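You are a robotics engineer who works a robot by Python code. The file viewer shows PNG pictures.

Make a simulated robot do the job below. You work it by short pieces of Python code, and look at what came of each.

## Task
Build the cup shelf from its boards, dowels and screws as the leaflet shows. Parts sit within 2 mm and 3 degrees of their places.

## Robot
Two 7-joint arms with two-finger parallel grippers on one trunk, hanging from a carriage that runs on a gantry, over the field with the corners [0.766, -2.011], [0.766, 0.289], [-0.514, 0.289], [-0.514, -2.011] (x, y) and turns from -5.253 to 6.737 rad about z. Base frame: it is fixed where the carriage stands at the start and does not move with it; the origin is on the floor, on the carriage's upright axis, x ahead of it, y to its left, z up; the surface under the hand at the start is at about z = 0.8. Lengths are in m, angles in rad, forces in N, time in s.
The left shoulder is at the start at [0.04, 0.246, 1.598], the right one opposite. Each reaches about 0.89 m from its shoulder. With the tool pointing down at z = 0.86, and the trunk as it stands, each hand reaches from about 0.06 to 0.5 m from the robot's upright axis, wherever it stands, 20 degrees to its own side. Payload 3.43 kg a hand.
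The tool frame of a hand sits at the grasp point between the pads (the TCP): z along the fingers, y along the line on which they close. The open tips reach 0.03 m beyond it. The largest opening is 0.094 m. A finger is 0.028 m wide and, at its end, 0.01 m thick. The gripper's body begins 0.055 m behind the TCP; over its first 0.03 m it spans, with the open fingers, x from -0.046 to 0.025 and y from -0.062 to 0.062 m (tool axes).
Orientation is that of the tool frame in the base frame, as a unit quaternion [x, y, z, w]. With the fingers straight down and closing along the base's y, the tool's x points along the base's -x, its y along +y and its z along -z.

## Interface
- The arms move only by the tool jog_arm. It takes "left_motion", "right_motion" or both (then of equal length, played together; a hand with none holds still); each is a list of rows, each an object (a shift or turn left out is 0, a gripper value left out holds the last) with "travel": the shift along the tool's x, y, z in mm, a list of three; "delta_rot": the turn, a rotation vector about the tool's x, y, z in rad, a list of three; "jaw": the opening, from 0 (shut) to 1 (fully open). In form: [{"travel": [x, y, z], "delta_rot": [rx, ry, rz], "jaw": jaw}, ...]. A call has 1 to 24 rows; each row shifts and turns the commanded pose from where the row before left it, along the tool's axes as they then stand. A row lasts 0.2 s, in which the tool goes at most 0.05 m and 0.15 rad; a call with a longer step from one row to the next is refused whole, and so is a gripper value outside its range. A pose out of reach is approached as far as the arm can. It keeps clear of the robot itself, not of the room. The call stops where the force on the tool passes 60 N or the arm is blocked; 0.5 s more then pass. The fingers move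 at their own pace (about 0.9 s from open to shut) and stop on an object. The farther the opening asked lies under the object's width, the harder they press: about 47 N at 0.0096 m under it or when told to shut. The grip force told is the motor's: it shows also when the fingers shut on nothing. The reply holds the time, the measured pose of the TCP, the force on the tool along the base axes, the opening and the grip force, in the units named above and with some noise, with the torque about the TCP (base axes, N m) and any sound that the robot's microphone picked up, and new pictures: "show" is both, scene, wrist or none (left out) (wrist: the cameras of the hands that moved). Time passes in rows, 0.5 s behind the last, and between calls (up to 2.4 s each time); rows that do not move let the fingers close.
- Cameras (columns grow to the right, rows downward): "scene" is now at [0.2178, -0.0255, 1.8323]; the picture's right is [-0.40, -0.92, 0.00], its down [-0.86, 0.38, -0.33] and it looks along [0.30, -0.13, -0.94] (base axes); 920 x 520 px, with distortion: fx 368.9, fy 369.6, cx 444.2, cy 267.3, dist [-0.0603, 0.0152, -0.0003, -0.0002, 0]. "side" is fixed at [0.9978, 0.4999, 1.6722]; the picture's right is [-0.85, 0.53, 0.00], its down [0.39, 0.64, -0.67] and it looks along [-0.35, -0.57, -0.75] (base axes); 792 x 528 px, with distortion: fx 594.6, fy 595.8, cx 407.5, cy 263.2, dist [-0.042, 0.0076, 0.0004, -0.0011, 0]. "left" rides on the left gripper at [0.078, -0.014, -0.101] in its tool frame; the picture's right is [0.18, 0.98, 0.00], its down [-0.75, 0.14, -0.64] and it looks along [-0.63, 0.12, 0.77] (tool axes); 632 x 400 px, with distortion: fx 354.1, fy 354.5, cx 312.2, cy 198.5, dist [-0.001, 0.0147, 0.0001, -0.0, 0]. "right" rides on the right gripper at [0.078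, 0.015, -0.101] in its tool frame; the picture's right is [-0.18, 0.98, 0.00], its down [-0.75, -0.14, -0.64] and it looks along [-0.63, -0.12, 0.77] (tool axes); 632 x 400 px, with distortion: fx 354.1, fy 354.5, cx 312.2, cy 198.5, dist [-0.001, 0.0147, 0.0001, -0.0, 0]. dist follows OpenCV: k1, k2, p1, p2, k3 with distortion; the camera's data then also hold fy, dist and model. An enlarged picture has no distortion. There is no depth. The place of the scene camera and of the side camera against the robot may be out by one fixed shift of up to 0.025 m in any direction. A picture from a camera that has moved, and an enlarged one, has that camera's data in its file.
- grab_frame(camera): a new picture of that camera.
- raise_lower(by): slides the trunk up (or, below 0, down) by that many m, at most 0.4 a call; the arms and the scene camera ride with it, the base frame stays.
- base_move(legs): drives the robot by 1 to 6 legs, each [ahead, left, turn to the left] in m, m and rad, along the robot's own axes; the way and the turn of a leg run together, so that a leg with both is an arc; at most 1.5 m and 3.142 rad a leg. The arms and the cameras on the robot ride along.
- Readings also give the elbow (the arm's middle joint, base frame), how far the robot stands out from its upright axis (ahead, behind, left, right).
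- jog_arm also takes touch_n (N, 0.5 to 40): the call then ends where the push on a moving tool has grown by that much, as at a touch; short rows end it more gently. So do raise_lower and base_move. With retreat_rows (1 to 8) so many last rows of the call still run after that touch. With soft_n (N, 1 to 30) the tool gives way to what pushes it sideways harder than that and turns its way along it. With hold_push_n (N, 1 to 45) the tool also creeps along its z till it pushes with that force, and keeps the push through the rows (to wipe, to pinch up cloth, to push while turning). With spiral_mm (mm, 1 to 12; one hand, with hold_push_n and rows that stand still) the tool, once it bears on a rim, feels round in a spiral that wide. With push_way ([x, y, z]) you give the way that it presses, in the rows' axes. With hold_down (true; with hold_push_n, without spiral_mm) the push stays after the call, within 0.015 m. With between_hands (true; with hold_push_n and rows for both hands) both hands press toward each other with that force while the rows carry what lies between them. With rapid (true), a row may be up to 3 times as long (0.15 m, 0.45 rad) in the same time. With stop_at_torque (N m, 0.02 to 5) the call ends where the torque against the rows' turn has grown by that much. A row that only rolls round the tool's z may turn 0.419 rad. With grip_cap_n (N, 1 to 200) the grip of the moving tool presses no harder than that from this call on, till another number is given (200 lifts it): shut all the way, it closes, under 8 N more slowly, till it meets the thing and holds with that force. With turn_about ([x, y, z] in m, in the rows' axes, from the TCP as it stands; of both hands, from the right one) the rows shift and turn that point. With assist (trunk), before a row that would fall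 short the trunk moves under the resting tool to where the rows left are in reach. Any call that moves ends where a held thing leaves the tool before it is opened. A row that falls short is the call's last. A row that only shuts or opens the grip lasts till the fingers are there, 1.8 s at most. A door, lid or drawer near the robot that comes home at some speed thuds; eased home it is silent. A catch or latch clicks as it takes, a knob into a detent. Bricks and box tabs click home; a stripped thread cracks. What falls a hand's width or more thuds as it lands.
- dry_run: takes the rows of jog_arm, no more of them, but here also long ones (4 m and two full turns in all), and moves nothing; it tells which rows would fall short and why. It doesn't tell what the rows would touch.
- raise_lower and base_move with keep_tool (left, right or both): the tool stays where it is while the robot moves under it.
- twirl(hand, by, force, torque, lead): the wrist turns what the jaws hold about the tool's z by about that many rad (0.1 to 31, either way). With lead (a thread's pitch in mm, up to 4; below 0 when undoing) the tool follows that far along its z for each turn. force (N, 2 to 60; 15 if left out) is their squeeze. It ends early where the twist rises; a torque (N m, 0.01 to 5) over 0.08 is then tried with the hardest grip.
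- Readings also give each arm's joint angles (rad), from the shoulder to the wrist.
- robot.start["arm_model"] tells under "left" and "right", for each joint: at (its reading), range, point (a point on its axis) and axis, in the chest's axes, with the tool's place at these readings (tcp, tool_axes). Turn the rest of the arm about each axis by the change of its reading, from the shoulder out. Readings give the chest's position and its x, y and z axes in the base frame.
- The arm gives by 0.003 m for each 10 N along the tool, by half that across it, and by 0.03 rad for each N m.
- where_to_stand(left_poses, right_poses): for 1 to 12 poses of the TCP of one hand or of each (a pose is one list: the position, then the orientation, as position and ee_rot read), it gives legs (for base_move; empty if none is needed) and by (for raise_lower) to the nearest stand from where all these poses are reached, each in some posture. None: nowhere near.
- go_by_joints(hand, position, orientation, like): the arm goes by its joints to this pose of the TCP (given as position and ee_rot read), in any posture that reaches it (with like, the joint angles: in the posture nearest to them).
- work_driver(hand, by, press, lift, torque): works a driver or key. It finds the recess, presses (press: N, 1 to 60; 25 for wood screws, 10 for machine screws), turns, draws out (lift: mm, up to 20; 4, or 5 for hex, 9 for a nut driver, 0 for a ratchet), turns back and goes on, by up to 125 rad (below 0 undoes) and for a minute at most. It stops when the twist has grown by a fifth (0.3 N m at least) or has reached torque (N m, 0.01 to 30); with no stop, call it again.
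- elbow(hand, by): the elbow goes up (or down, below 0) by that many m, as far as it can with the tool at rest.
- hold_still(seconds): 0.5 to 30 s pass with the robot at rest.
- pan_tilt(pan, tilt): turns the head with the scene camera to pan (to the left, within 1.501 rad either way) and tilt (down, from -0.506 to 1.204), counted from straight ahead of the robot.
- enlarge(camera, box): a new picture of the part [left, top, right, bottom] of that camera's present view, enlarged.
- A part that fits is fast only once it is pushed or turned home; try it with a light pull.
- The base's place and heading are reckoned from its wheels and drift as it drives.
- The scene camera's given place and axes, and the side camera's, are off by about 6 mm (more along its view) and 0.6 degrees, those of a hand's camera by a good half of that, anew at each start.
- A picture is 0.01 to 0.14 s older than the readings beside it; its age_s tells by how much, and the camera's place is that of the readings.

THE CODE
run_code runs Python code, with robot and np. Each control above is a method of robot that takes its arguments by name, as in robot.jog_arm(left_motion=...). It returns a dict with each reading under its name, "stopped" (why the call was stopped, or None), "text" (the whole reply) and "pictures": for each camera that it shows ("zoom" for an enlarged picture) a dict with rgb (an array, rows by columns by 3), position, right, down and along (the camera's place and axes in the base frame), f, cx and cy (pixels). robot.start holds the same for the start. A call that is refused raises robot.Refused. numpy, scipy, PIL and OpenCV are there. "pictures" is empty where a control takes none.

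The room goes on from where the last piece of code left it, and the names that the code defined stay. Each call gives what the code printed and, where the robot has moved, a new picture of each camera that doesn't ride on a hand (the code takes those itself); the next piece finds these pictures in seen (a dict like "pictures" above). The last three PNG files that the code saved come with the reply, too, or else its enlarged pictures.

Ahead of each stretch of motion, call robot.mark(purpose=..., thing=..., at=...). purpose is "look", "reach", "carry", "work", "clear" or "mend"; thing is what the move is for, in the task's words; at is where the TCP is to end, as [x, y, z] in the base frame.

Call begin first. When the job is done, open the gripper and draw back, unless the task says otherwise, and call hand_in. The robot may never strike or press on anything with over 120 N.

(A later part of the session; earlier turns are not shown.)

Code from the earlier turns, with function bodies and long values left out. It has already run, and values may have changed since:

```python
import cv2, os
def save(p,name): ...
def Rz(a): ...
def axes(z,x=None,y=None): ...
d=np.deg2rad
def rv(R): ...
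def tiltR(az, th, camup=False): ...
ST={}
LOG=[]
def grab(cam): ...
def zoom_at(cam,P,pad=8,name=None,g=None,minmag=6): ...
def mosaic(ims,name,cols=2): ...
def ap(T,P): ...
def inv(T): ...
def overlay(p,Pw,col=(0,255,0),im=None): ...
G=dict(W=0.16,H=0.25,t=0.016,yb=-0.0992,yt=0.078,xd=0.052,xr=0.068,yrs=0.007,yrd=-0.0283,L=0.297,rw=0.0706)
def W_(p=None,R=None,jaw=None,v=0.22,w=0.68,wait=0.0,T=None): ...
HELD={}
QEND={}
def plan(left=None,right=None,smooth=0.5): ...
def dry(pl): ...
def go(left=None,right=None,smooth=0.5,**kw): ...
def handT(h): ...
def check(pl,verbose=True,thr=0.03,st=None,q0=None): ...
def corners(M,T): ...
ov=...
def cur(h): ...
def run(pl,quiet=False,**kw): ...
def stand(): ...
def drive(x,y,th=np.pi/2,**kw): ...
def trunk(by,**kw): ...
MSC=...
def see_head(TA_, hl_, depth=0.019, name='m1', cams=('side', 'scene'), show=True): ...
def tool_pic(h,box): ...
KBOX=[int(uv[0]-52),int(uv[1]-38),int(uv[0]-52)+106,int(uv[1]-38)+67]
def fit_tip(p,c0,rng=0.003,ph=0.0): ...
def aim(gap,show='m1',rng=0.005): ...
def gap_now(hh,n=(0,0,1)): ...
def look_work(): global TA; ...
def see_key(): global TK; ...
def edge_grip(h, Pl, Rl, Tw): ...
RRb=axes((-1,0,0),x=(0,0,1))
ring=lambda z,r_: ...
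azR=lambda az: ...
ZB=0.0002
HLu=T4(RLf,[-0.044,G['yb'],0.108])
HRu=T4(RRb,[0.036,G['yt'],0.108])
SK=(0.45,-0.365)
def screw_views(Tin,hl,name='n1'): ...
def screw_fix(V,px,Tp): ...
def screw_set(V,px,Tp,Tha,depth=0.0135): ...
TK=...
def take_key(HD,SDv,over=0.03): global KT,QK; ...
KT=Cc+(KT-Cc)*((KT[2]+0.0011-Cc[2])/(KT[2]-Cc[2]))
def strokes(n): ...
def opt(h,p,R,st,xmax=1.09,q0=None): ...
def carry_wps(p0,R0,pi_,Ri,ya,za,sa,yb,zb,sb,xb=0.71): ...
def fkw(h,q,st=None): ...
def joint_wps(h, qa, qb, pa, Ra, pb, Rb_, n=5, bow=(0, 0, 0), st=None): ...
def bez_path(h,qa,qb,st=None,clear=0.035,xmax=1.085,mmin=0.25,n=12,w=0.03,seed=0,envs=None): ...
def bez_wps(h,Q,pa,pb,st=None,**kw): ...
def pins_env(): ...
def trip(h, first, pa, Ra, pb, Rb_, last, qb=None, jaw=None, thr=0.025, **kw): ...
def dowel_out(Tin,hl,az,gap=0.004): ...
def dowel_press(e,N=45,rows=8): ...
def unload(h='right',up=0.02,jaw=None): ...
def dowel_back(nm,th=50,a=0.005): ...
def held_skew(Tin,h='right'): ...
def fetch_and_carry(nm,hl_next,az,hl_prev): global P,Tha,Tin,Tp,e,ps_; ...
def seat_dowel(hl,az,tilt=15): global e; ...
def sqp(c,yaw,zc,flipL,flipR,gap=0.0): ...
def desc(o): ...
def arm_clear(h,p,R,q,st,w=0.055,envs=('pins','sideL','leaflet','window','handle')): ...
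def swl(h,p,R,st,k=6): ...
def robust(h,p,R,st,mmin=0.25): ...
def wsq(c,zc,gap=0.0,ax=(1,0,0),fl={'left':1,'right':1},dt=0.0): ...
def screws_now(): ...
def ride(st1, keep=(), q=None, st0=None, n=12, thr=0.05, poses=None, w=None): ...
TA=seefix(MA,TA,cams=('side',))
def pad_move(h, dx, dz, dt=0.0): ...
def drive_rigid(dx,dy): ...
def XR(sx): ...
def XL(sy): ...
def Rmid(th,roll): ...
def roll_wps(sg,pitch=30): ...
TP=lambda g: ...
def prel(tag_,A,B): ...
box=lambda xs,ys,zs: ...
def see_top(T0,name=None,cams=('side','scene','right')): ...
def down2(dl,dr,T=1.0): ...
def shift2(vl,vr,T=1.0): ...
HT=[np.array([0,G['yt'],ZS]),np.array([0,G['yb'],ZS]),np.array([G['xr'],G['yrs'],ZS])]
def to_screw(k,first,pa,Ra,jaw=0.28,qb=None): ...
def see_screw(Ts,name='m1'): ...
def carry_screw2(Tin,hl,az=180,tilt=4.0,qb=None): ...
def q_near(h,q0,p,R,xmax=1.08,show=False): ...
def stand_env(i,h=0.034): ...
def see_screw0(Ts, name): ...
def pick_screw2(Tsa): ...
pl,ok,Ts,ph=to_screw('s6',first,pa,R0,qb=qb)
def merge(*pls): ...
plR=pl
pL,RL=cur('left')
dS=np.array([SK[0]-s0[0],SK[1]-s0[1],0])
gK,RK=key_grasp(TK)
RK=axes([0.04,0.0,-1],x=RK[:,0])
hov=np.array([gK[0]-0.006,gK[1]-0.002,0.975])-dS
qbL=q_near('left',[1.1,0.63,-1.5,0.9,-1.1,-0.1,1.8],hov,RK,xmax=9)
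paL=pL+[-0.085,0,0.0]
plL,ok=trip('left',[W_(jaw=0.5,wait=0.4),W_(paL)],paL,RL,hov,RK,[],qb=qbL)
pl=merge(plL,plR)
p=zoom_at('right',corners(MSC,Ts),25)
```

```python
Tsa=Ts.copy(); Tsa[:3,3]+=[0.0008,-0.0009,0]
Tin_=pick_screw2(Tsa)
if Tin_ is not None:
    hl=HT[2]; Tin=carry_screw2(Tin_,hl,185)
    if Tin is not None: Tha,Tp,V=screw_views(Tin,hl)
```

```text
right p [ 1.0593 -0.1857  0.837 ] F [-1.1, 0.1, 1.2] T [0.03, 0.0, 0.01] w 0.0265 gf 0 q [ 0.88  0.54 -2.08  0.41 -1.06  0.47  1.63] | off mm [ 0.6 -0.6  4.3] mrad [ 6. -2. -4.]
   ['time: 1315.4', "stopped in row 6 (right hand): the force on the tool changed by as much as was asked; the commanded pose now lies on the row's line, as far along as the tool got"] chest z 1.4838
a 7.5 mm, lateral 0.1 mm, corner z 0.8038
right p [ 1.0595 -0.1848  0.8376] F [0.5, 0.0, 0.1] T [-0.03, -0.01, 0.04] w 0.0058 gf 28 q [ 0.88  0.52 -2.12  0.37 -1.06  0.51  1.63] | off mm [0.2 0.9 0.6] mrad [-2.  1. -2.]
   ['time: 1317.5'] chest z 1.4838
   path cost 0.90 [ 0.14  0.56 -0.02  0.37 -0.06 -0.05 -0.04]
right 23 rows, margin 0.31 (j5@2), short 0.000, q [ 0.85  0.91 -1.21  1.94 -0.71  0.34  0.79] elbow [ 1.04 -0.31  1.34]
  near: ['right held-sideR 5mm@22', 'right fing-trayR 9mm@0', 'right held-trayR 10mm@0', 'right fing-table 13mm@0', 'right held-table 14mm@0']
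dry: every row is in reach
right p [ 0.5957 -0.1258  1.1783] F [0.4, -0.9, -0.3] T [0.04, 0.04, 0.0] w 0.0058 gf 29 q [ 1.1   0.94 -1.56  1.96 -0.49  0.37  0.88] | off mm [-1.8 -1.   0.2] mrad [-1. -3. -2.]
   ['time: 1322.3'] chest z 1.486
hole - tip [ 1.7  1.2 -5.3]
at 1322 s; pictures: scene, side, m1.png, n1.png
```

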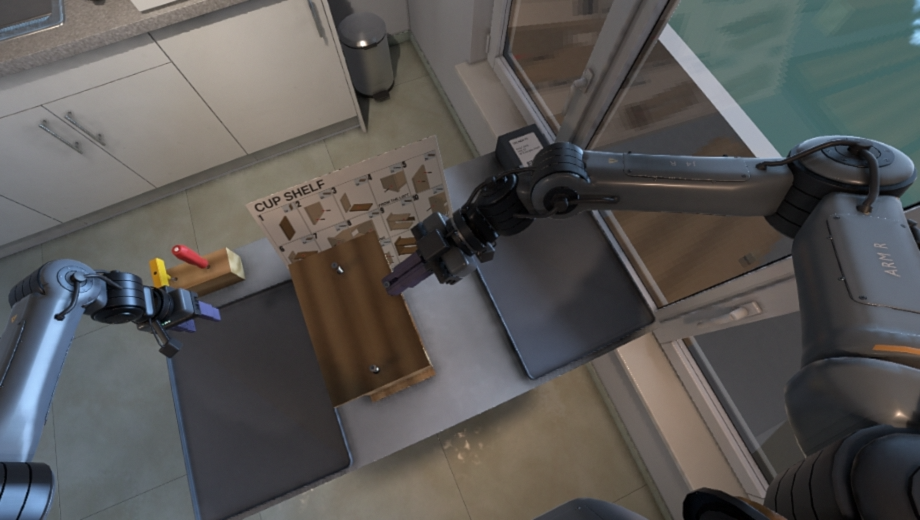

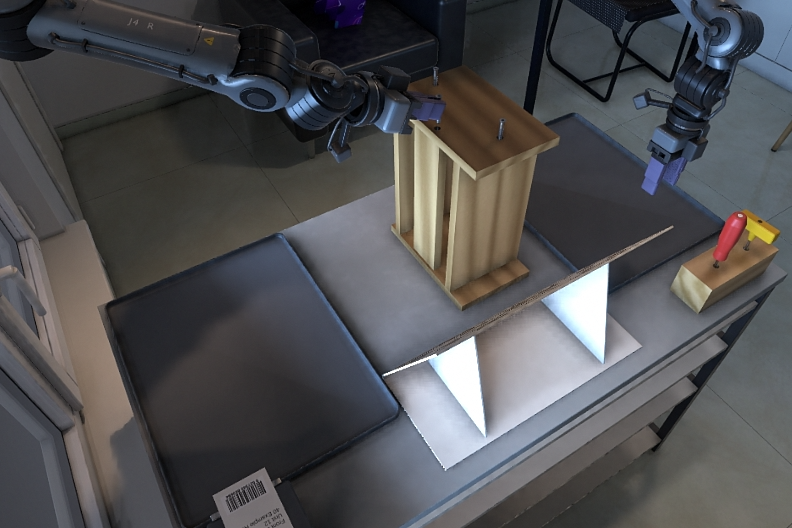

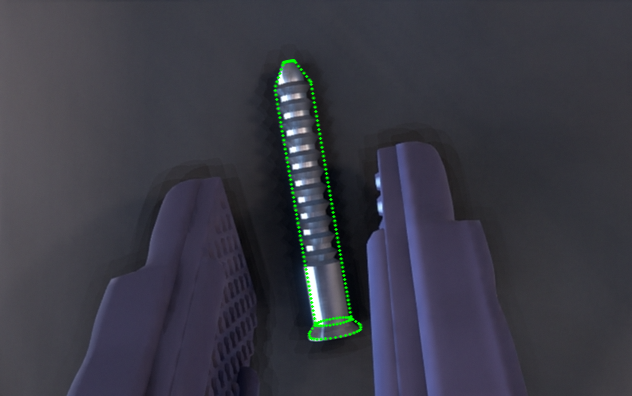

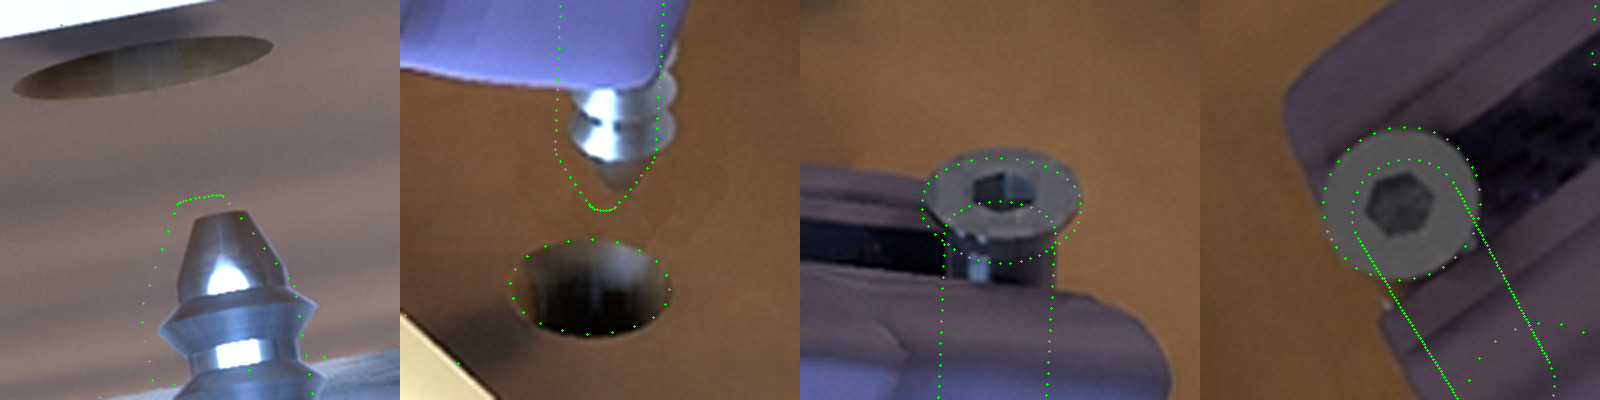

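```python
px=[(221,212),(619,188),(1003,191),(1400,204)]
Tp2,e=screw_fix(V,px,Tp)
if abs(e[0])<0.005 and abs(e[1])<0.004: ok=screw_set(V,px,Tp,Tha); print(ok)
print(RRb, HRu, HLu if 'HLu' in globals() else None)
```

```text
len 50.3 err 0.17 0.10 tilt deg [-1.4 -0.5] hole - tip [ 3.3  1.9 -5.6]
len 50.3 err 0.17 0.10 tilt deg [-1.4 -0.5] hole - tip [ 3.3  1.9 -5.6]
right p [ 0.5978 -0.1229  1.1594] F [0.3, 0.3, 0.0] T [-0.02, 0.01, -0.03] w 0.0058 gf 29 q [ 1.09  0.92 -1.57  1.93 -0.49  0.36  0.84] | off mm [-0.6  1.2 -0.4] mrad [-3.  4.  1.]
   ['time: 1324.8'] chest z 1.486
hole - tip [-2.2  0.6 13.3]
True
[[ 0.  0. -1.]
 [ 0.  1.  0.]
 [ 1. -0.  0.]] [[ 0.     0.    -1.     0.036]
 [ 0.     1.     0.     0.078]
 [ 1.    -0.     0.     0.108]
 [ 0.     0.     0.     1.   ]] [[ 0.      0.      1.     -0.044 ]
 [ 0.     -1.      0.     -0.0992]
 [ 1.      0.      0.      0.108 ]
 [ 0.      0.      0.      1.    ]]
at 1325 s; pictures: scene, side, n2.png
```

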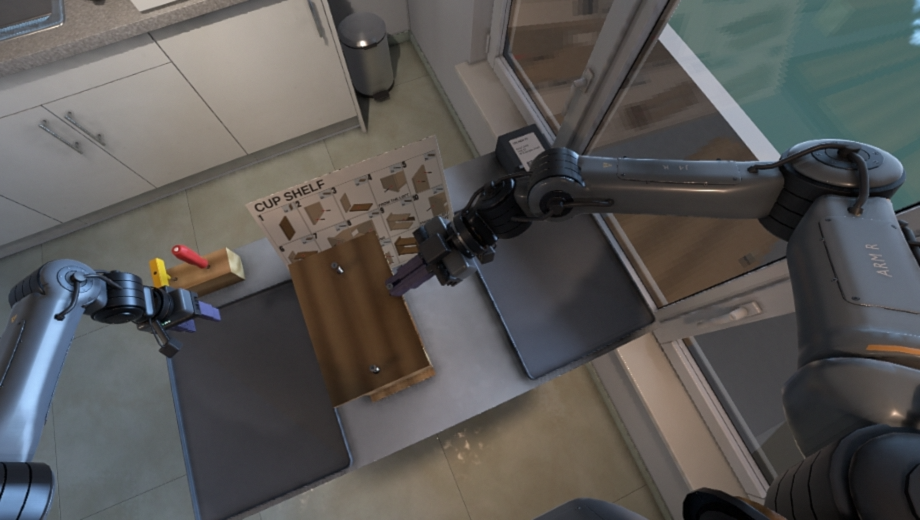

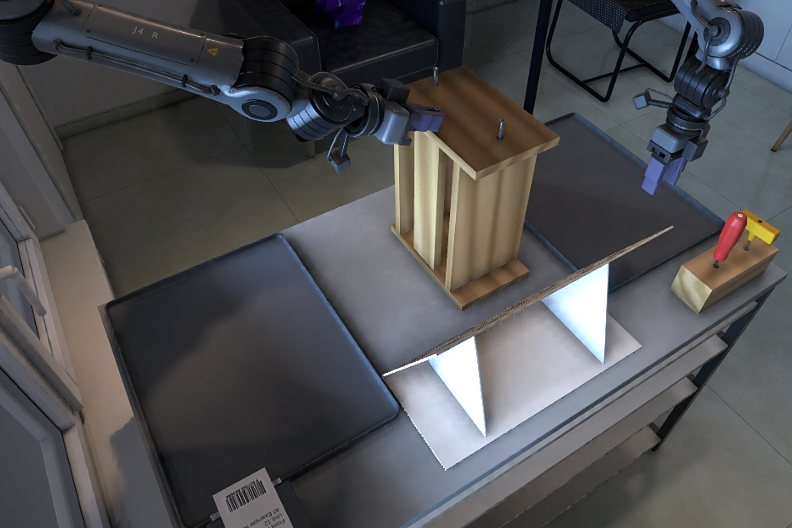

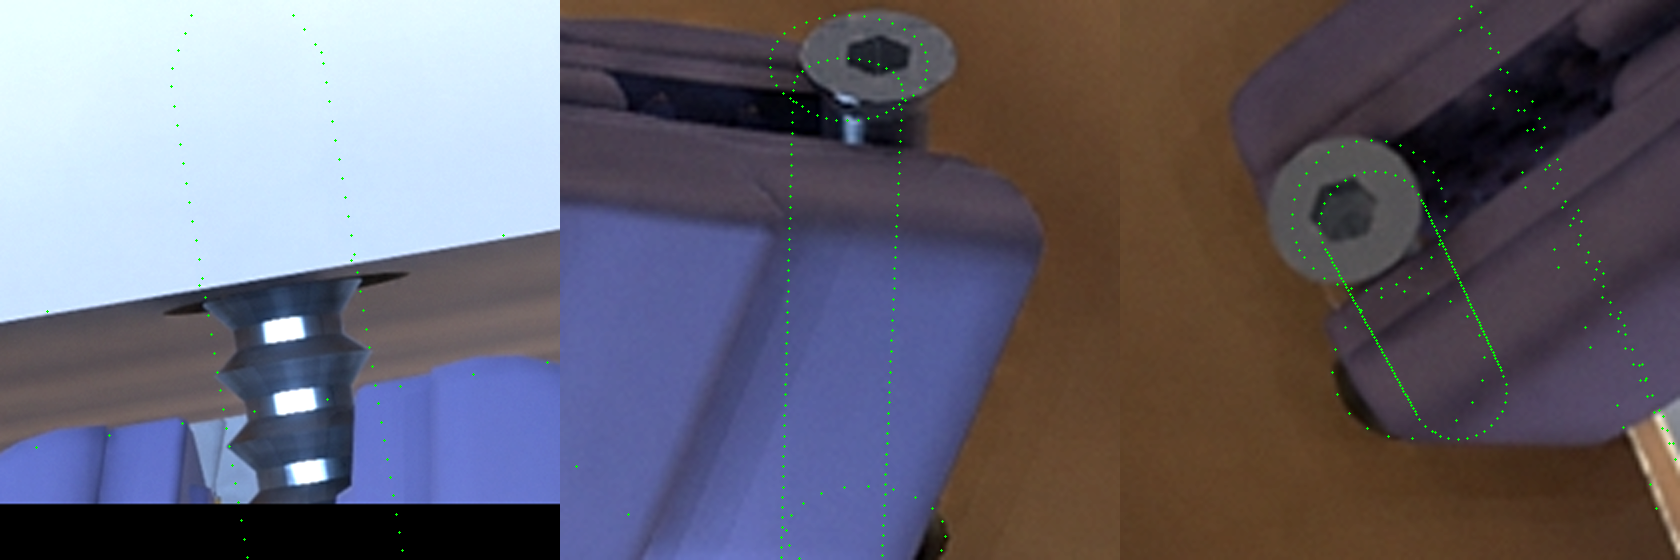

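```python
stand_env(2)
Rk=azR(250)
def eval_stand(st,Zr=(0.20,)):
    out=[]
    for hl_ in HT:
        ms=[]
        for hh in (0.035,0.0):
            p=ap(TA,hl_)+[0,0,hh+0.1113]; o=opt('left',p,Rz(d(-150))@Rk,st); ms.append(o[0])
        out.append(min(ms))
    ro=[]
    for z_ in Zr:
        for Rl in (RRb,RRb@Rz(np.pi)):
            o=opt('right',ap(TA,[0.036,G['yt'],z_]),TA[:3,:3]@Rl,st); ro.append(round(o[0],2))
    return np.round(out,2),ro
for ch in (1.50,1.56):
  for x in (0.53,0.60):
    for y in (-0.50,-0.55,-0.60):
        print(ch,x,y,*eval_stand([x,y,np.pi/2,ch]))
```

```text
1.5 0.53 -0.5 [0.42 0.17 0.4 ] [np.float64(0.78), np.float64(0.88)]
1.5 0.53 -0.55 [0.39 0.29 0.39] [np.float64(0.75), np.float64(0.76)]
1.5 0.53 -0.6 [0.35 0.43 0.36] [np.float64(0.28), np.float64(0.28)]
1.5 0.6 -0.5 [ 0.38 -0.04  0.44] [np.float64(0.73), np.float64(0.74)]
1.5 0.6 -0.55 [0.36 0.16 0.42] [np.float64(0.61), np.float64(0.61)]
1.5 0.6 -0.6 [0.34 0.31 0.4 ] [np.float64(-0.07), np.float64(-0.07)]
1.56 0.53 -0.5 [0.43 0.2  0.38] [np.float64(0.64), np.float64(0.66)]
1.56 0.53 -0.55 [0.42 0.33 0.38] [np.float64(-0.12), np.float64(-0.08)]
1.56 0.53 -0.6 [0.39 0.43 0.36] [np.float64(-0.4), np.float64(-0.41)]
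1.56 0.6 -0.5 [0.38 0.06 0.43] [np.float64(0.53), np.float64(0.53)]
1.56 0.6 -0.55 [0.37 0.2  0.43] [np.float64(-0.17), np.float64(-0.16)]
1.56 0.6 -0.6 [0.36 0.35 0.42] [np.float64(-0.49), np.float64(-0.48)]
at 1325 s; pictures: none, as the robot has not moved
```

```python
HELD.pop('right',None); p0,R0=cur('right'); pa=p0-0.05*R0[:,2]+[0,0,0.004]
Rp=tiltR(d(185),d(75)); pp=np.array([0.735,-0.15,1.15])
pl=plan(right=[W_(jaw=0.4,wait=0.5),W_(pa,v=0.15),W_(pp,Rp,jaw=0.5)],smooth=0.3); rep=check(pl,thr=0.03); r=dry(pl)
st0=stand(); rep,qq=ride([SK[0],SK[1],np.pi/2,1.50],q={'right':QEND['right']},st0=[st0[0],st0[1],st0[2],1.50],w={'right':0.047})
print([ (k,ST[k]) for k in ST if 'stand' in k])
```

```text
right 9 rows, margin 0.56 (j4@4), short 0.000, q [ 0.88  1.21 -1.46  1.84 -0.45  0.82  0.61] elbow [ 1.1  -0.37  1.39]
  near: ['right fing-sideR 4mm@1', 'right fing-scr2 7mm@0', 'right fing-rail 20mm@1', 'right elbow-window 28mm@8']
dry: every row is in reach
  ride: ['left fing-key 20mm@0.7', 'left fing-red 20mm@0.8', 'right elbow-window 28mm@0.0', 'right fing-sideR 34mm@1.0', 'right upper-window 35mm@0.0', 'right fore-window 43mm@0.0', 'right fing-shB 50mm@1.0']
     left q [ 0.98  0.64 -1.18  0.81 -1.24 -0.29  1.6 ] tcp [0.063 0.19  0.989] elbow [ 0.02 -0.08  1.35] m 9.00
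     right q [ 0.88  1.21 -1.46  1.84 -0.45  0.82  0.61] tcp [0.636 0.012 1.164] elbow [ 1.   -0.21  1.41] m 9.00
[('stands out', [0.601, 0.094, 0.501, 0.567])]
at 1325 s; pictures: scene, side
```

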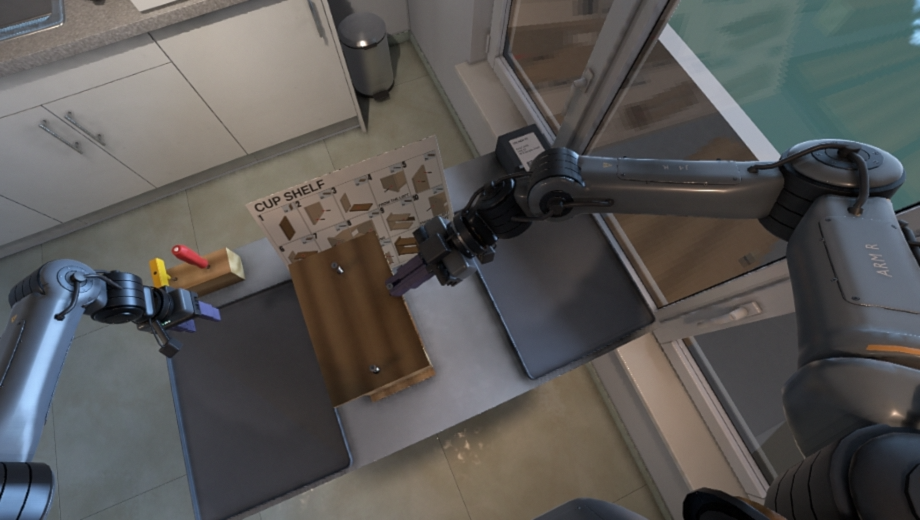

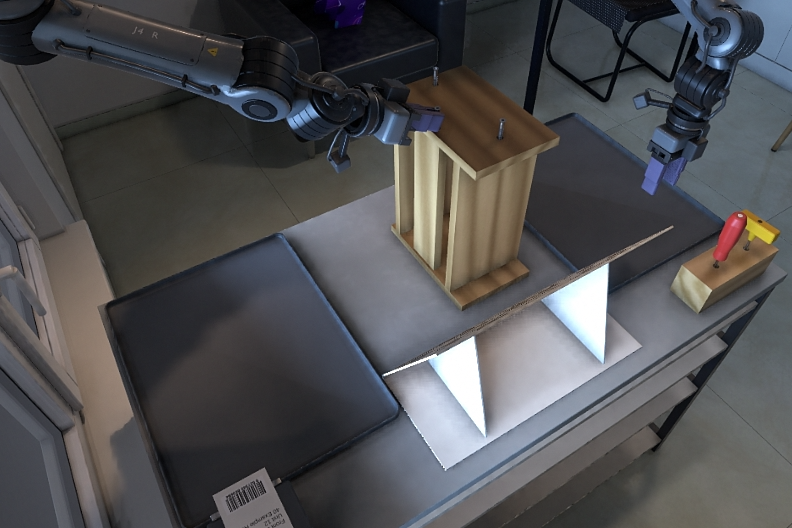

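```python
Rp=tiltR(d(180),d(70)); pp=np.array([0.705,-0.15,1.185])
pl=plan(right=[W_(jaw=0.4,wait=0.5),W_(pa,v=0.15),W_(pp,Rp,jaw=0.5)],smooth=0.3); rep=check(pl,thr=0.035); r=dry(pl)
assert 'every row' in r['text']
robot.mark(purpose='clear',thing='screw',at=[float(v) for v in pp]); r=run(pl); print(ST['right_elbow'])
robot.mark(purpose='reach',thing='hex key',at=[float(v) for v in gK])
r=trunk(1.502-ST['chest position'][2])
rep,qq=ride([SK[0],SK[1],np.pi/2,1.502])
if all(v[0]>0.015 for v in rep.values()):
    r=drive(*SK); look_work(); see_key(); print(np.round(TK[:3,3],4),np.round(TK[:3,2],3))
```

```text
right 8 rows, margin 0.49 (j4@7), short 0.000, q [ 0.91  1.26 -1.43  2.03 -0.42  0.58  0.77] elbow [ 1.11 -0.38  1.41]
  near: ['right fing-sideR 4mm@1', 'right fing-scr2 7mm@0', 'right fing-rail 20mm@1', 'right elbow-window 21mm@7', 'right upper-window 28mm@7']
dry: every row is in reach
right p [ 0.7071 -0.1493  1.1857] F [0.8, 0.3, -0.4] T [-0.01, 0.01, 0.02] w 0.0467 gf 0 q [ 0.99  1.26 -1.52  2.03 -0.38  0.59  0.78] | off mm [2.1 0.7 0.7] mrad [-0.  2.  5.]
   ['time: 1327.4'] chest z 1.4861
[1.1105, -0.3753, 1.4152]
left p [0.1639 0.0302 0.9891] F [0.1, 0.0, 0.6] T [0.01, -0.01, -0.02] w 0.0473 gf 0 q [ 0.98  0.64 -1.17  0.82 -1.25 -0.3   1.61] | off mm [0. 0. 0.] mrad [0. 0. 0.]
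right p [ 0.7059 -0.1504  1.2011] F [-0.4, -0.6, -0.5] T [-0.03, 0.02, 0.02] w 0.0467 gf 0 q [ 1.02  1.27 -1.56  2.04 -0.37  0.59  0.8 ] | off mm [0. 0. 0.] mrad [0. 0. 0.]
   ['time: 1328.2'] chest z 1.4984
  ride: ['left fing-red 20mm@0.8', 'right elbow-window 20mm@0.0', 'left fing-key 22mm@0.7', 'right upper-window 27mm@0.0', 'right fore-window 35mm@0.0']
     left q [ 0.98  0.64 -1.17  0.82 -1.25 -0.3   1.61] tcp [0.064 0.189 0.993] elbow [ 0.02 -0.08  1.35] m 9.00
     right q [ 1.02  1.27 -1.56  2.04 -0.37  0.59  0.8 ] tcp [0.606 0.01  1.203] elbow [ 1.01 -0.21  1.43] m 9.00
left p [0.0683 0.1896 0.9902] F [-0.6, -0.7, 0.9] T [-0.01, 0.01, -0.03] w 0.0473 gf 0 q [ 0.98  0.65 -1.17  0.82 -1.25 -0.3   1.61] | off mm [0. 0. 0.] mrad [0. 0. 0.]
right p [0.6111 0.0091 1.2019] F [0.7, -0.1, 0.4] T [0.0, 0.02, 0.01] w 0.0467 gf 0 q [ 1.02  1.27 -1.56  2.04 -0.37  0.59  0.8 ] | off mm [0. 0. 0.] mrad [0. 0. 0.]
   ['time: 1330.0'] chest z 1.4982
   stand [ 0.4523 -0.3648  1.5692  1.4982]
   side 54 pts, median |e| 0.13 px
   scene 14 pts, median |e| 0.81 px
   left 64 pts, median |e| 0.09 px
  pose [0.072  0.1923 0.9362] euler zyx deg [ -89.39    2.4  -174.74]
[0.072  0.1923 0.9362] [ 0.091  0.043 -0.995]
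at 1330 s; pictures: scene, side, m1.png
```

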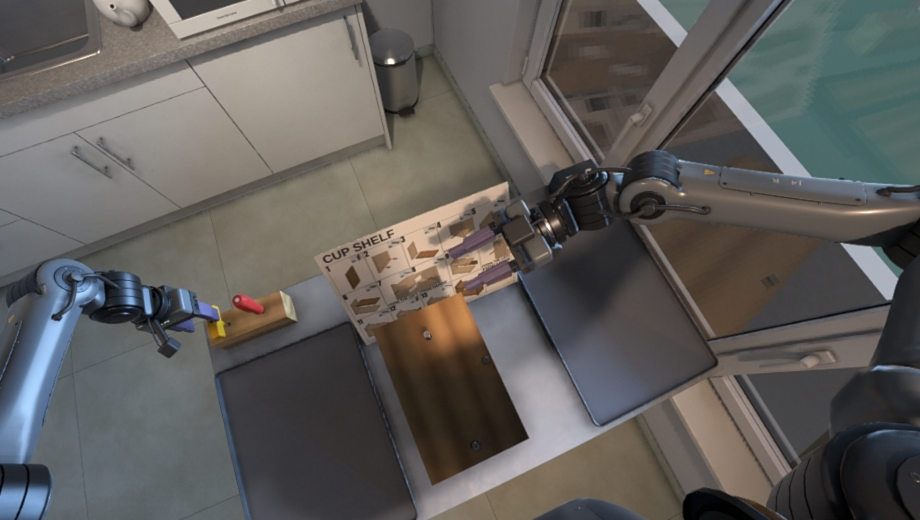

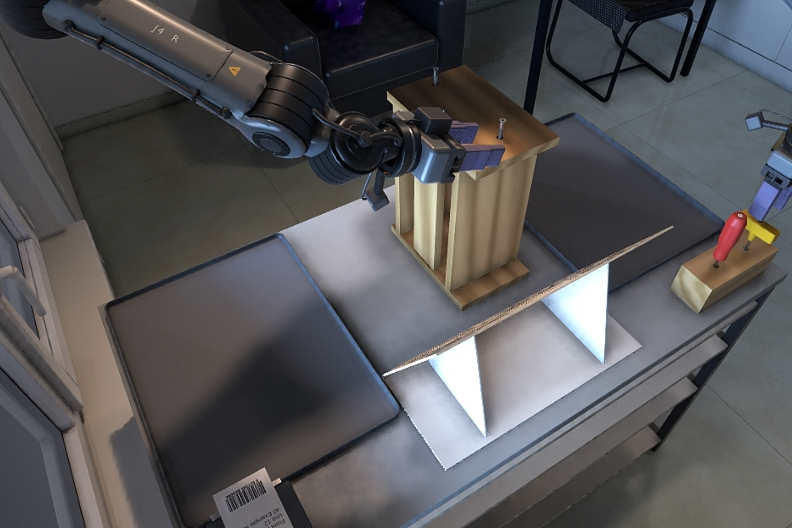

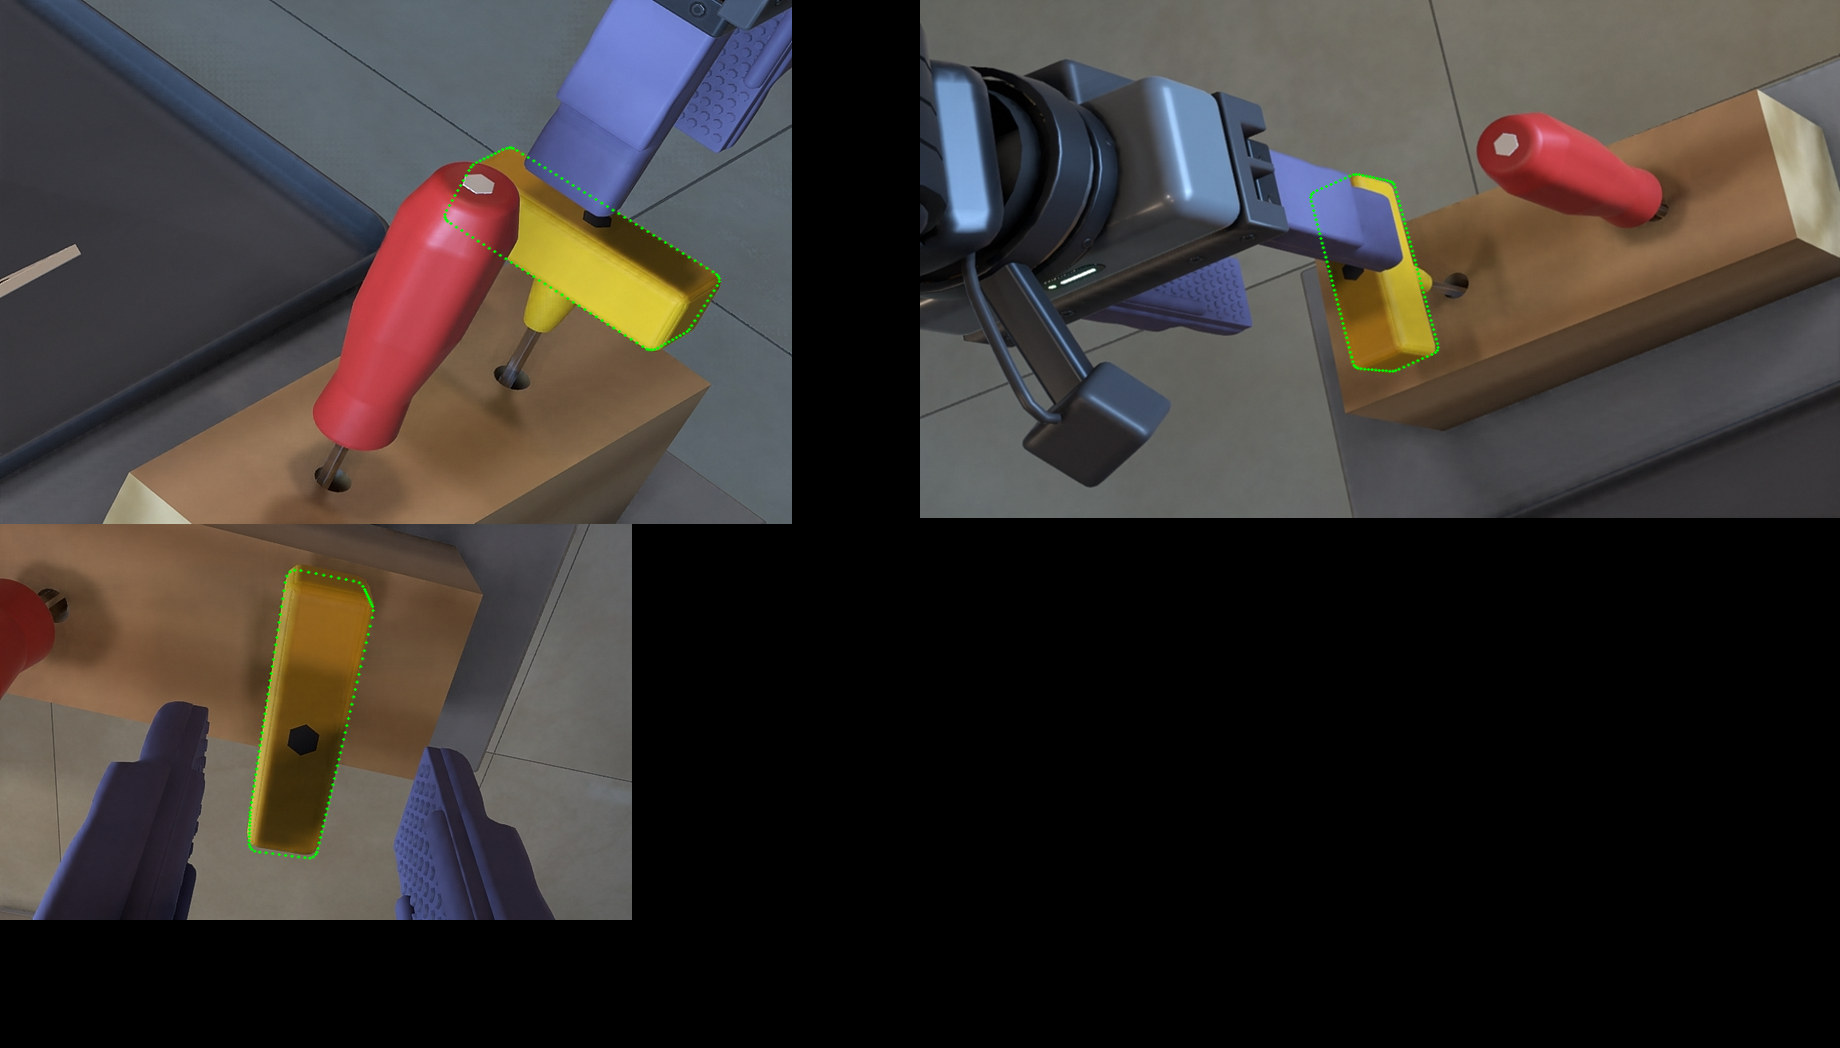

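```python
hl=HT[0]; HD=see_head(TA,hl,name='n1'); SDv=(0.53,-0.56)
assert np.linalg.norm((HD-ap(TA,hl))[:2])<0.004 and 0.028<(HD-ap(TA,hl))[2]<0.036
if take_key(HD,SDv):
    rep,qq=ride([SDv[0],SDv[1],np.pi/2,ST['chest position'][2]])
    if all(v[0]>0.015 for v in rep.values()):
        r=drive(*SDv); look_work(); HD=see_head(TA,hl,name='n1')
        p=tool_pic('left',KBOX); tp,Q,s3=fit_tip(p,KT[:2],0.003); print('tip',np.round(1000*tp,2),s3)
        mosaic([overlay(p,tp+Q)],'n2',1)
```

```text
head [ 0.5012 -0.0561  1.1605] err mm 0.08 from hole mm [-0.7 -0.2 31. ]
left 9 rows, margin 0.25 (j5@0), short 0.000, q [ 0.89  0.5  -1.12  0.55 -1.05 -0.34  1.39] elbow [ 0.07 -0.07  1.31]
  near: ['left body-red 12mm@5', 'left fing-stand 14mm@5']
dry: every row is in reach
left p [0.0718 0.1939 0.917 ] F [-0.3, -0.8, -0.3] T [-0.05, 0.0, 0.01] w 0.0256 gf 47 q [ 0.93  0.49 -1.23  0.52 -1.04 -0.26  1.44] | off mm [ 0.7  0.4 -0.8] mrad [-1.  1. -2.]
   ['time: 1331.9'] chest z 1.4981
left 18 rows, margin 0.02 (j5@17), short 0.000, q [ 1.87  0.2  -1.78  1.5  -1.45  0.3   2.51] elbow [0.17 0.   1.59]
  near: ['left held-stand -34mm@0', 'left held-table 9mm@0', 'left body-red 10mm@1', 'left fing-stand 17mm@0']
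dry: every row is in reach
left p [0.4237 0.1385 1.3013] F [-0.7, -0.2, 0.1] T [0.04, 0.0, -0.04] w 0.0256 gf 47 q [ 2.    0.17 -1.97  1.55 -1.25  0.44  2.58] | off mm [-0.2 -0.2 -0.5] mrad [-2. -1. -1.]
   ['time: 1336.0'] chest z 1.4997
  ride: ['left held-scr0 27mm@1.0', 'right elbow-window 38mm@1.0', 'right upper-window 45mm@1.0', 'right fing-sideR 48mm@0.0', 'right fing-scr2 49mm@0.4']
     left q [ 2.    0.17 -1.97  1.55 -1.25  0.44  2.58] tcp [ 0.499 -0.057  1.301] elbow [ 0.26 -0.21  1.63] m 9.00
     right q [ 1.    1.26 -1.54  2.03 -0.37  0.59  0.79] tcp [ 0.686 -0.184  1.2  ] elbow [ 1.09 -0.41  1.43] m 9.00
left p [ 0.5003 -0.0566  1.3022] F [0.0, -0.6, -0.7] T [0.01, -0.01, 0.02] w 0.0256 gf 47 q [ 2.    0.17 -1.97  1.55 -1.25  0.44  2.58] | off mm [0. 0. 0.] mrad [0. 0. 0.]
right p [ 0.6878 -0.1858  1.2012] F [0.1, -0.1, -0.2] T [-0.01, 0.0, 0.0] w 0.0467 gf 0 q [ 1.    1.26 -1.54  2.03 -0.37  0.59  0.79] | off mm [0. 0. 0.] mrad [0. 0. 0.]
   ['time: 1337.8'] chest z 1.4997
   stand [ 0.5314 -0.5596  1.5692  1.4997]
head [ 0.5009 -0.0561  1.1604] err mm 0.22 from hole mm [-1.1 -0.1 30.8]
tip [  0.64  -2.44 111.26] 2.3197157
at 1338 s; pictures: scene, side, n1.png, n2.png
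```

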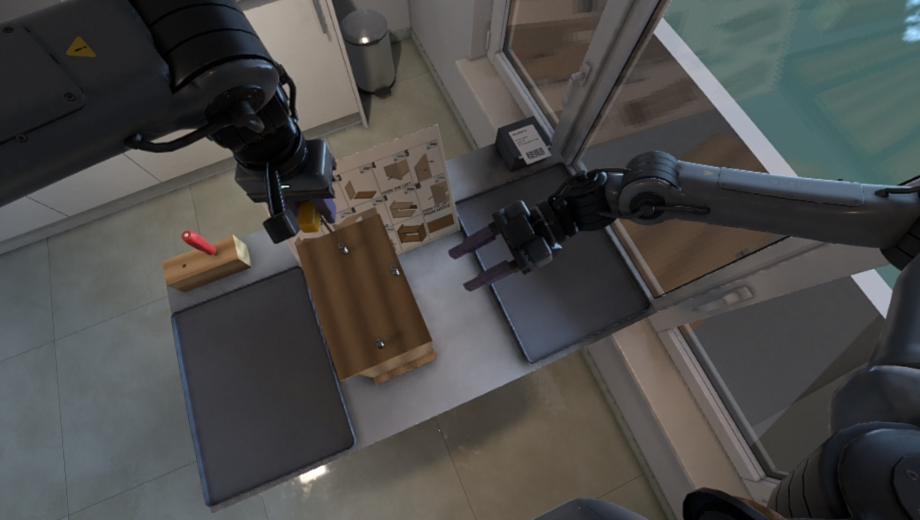

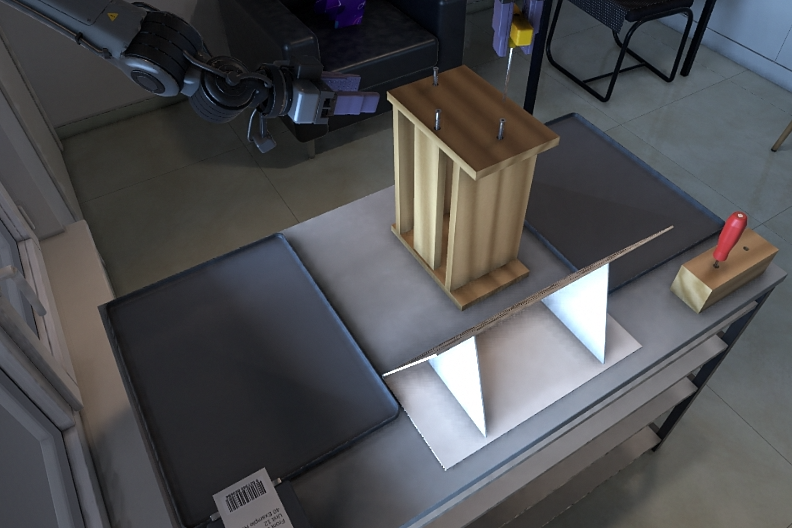

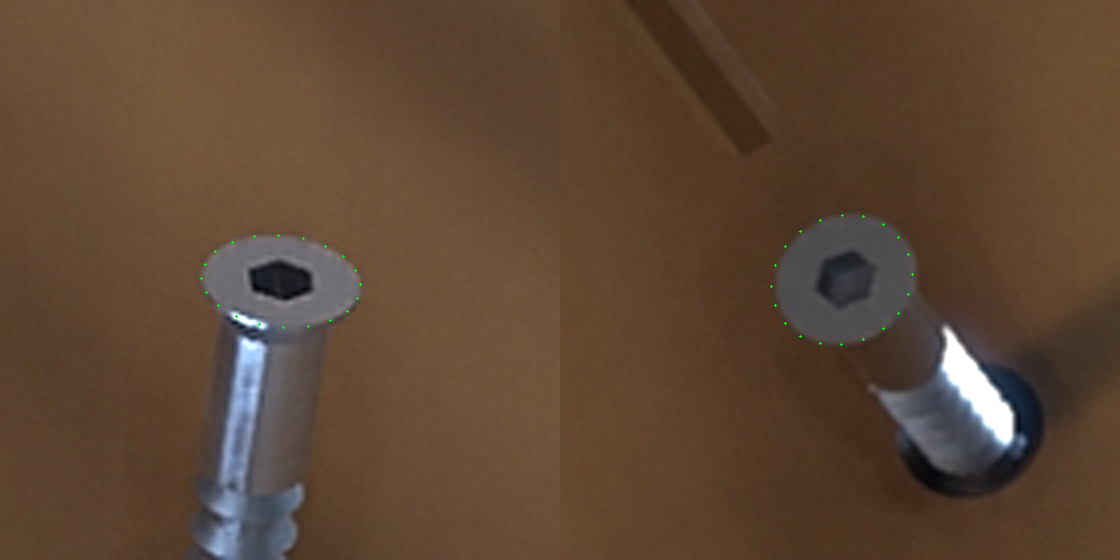

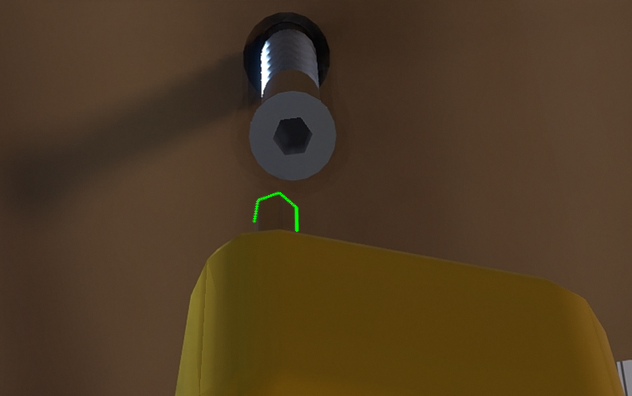

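```python
print(KBOX)
im=np.clip(p['rgb'][150:260,200:360].astype(float)*3.2,0,255).astype(np.uint8); im=cv2.resize(im,None,fx=4,fy=4,interpolation=cv2.INTER_CUBIC)
im2=overlay(p,tp+Q)[150:260,200:360]; im2=cv2.resize(np.clip(im2.astype(float)*3.2,0,255).astype(np.uint8),None,fx=4,fy=4,interpolation=cv2.INTER_CUBIC)
mosaic([im,im2],'tip311')
```

```text
[261, 33, 367, 100]
at 1338 s; pictures: tip311.png
```

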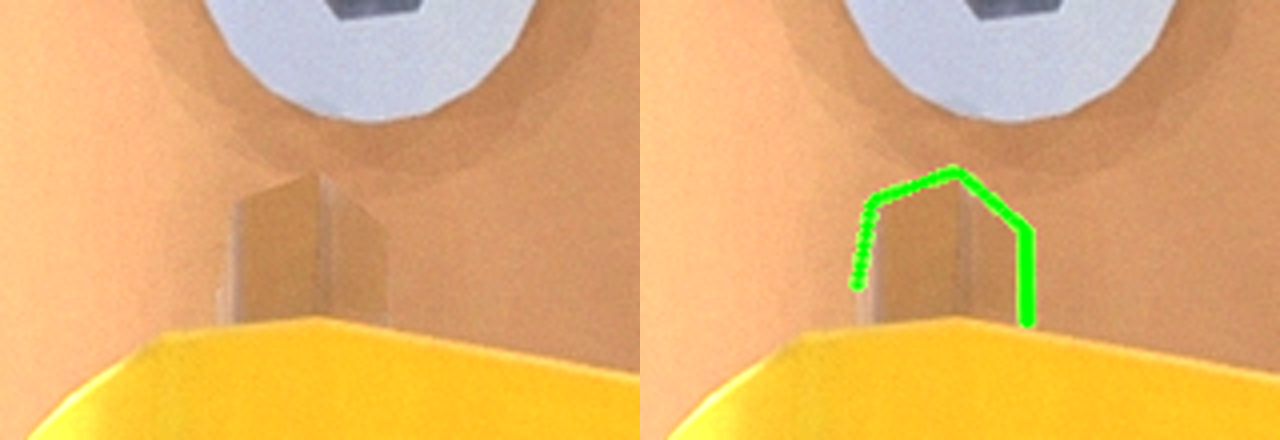

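```python
KT=tp.copy(); QK=Q; HRs=np.array([0.036,G['yt'],0.205]); RRd=RRb@Rz(np.pi); g=ap(TA,HRs); Rg=TA[:3,:3]@RRd; pr,Rr=cur('right')
print('q7',ST['left_joint angles'][6]); Rd=axes([0,0,-1],x=cur('left')[1][:,0]); pd=HD+[0,0,0.005+ZB]-Rd@KT
pl=plan(right=[W_([g[0]+0.125,g[1]-0.015,g[2]+0.01],Rg),W_(g+[0.075,0,0]),W_(g,v=0.12)],left=[W_(pd+[0,0,0.008],Rd,v=0.04),W_(pd,v=0.02)],smooth=0.35); rep=check(pl,thr=0.025); r=dry(pl)
```

```text
q7 2.583
left 11 rows, margin 0.12 (j5@10), short 0.000, q [ 1.88  0.19 -1.87  1.52 -1.34  0.31  2.54] elbow [ 0.25 -0.19  1.59]
right 11 rows, margin 0.53 (j4@0), short 0.000, q [ 0.76  0.33 -1.49  0.79 -0.19  1.11  0.62] elbow [ 0.86 -0.29  1.26]
  near: ['left held-scr0 2mm@5', 'right body-shB 11mm@10', 'right fing-rail 13mm@8', 'right fing-shB 13mm@6', 'right body-rail 15mm@10']
dry: every row is in reach
at 1338 s; pictures: scene, side
```

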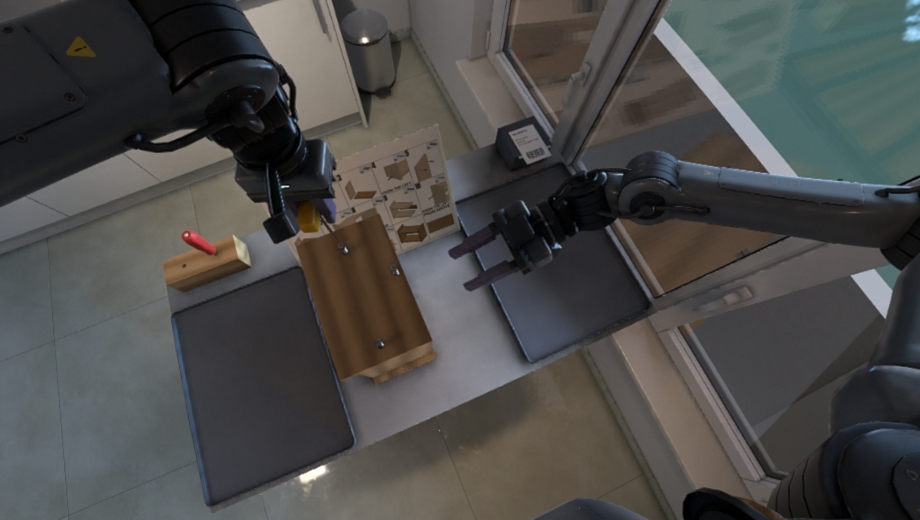

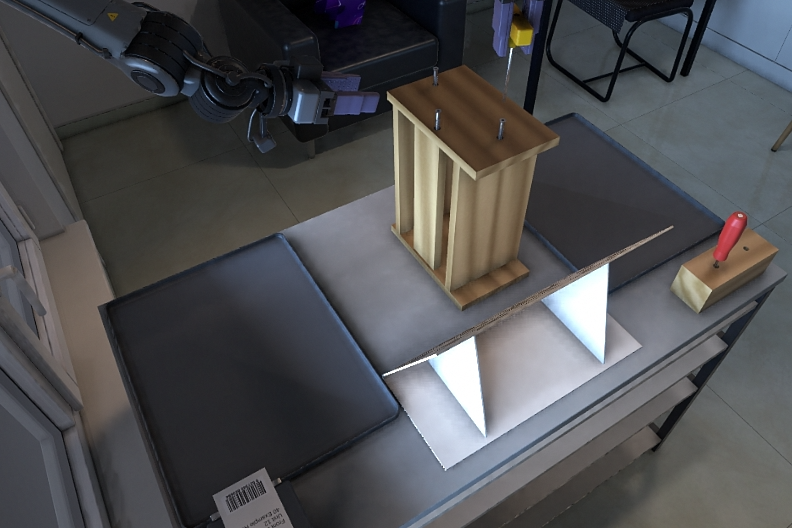

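```python
robot.mark(purpose='reach',thing='top shelf (steady it) and screw',at=[float(v) for v in g]); r=run(pl)
if not r['stopped']:
    look_work(); r=go(right=edge_grip('right',HRs,RRd,TA),smooth=0.1,grip_cap_n=200); look_work(); HD=see_head(TA,hl,name='n1')
    HH=(HD-ap(TA,hl))[2]; e,ph,im,inf=aim(gap_now(HH),'n2')
    print(np.round(1000*(ap(inv(handT('left')),HD)-KT),1))
    save(grab('right')['rgb'],'r312.png')
```

```text
left p [ 0.4986 -0.0559  1.277 ] F [0.6, 0.6, -1.0] T [0.02, -0.02, 0.03] w 0.0256 gf 47 q [ 1.96  0.17 -1.99  1.54 -1.23  0.39  2.58] | off mm [-0.2 -1.3  0.1] mrad [-2. -2. -1.]
right p [ 0.5379 -0.0545  1.0218] F [-0.1, 0.4, 0.1] T [0.0, -0.03, 0.03] w 0.0467 gf 0 q [ 0.77  0.32 -1.51  0.77 -0.14  1.13  0.65] | off mm [-0.1  1.3  0.7] mrad [ 5.  1. -0.]
   ['time: 1340.4'] chest z 1.4997
right off centre mm 1.3 mrad [-5. -1.  0.]
right p [ 0.539  -0.0561  1.0213] F [-1.0, 0.2, 0.4] T [0.0, -0.03, -0.02] w 0.0199 gf 48 q [ 0.76  0.33 -1.51  0.78 -0.14  1.13  0.66] | off mm [ 1.  -0.2 -0.4] mrad [-1.  4.  3.]
   ['time: 1341.5'] chest z 1.4997
head [ 0.5008 -0.056   1.1602] err mm 0.33 from hole mm [-1.2 -0.  30.6]
gap 5.2: socket - tip mm [-0.75 -0.25] hex 11.5 (12.5) coh 0.52 rim 5.0 tip [ 0.68 -2.2 ] 4.8
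[-1.2  0.6  4.9]
at 1342 s; pictures: scene, side, n1.png, n2.png, r312.png
```

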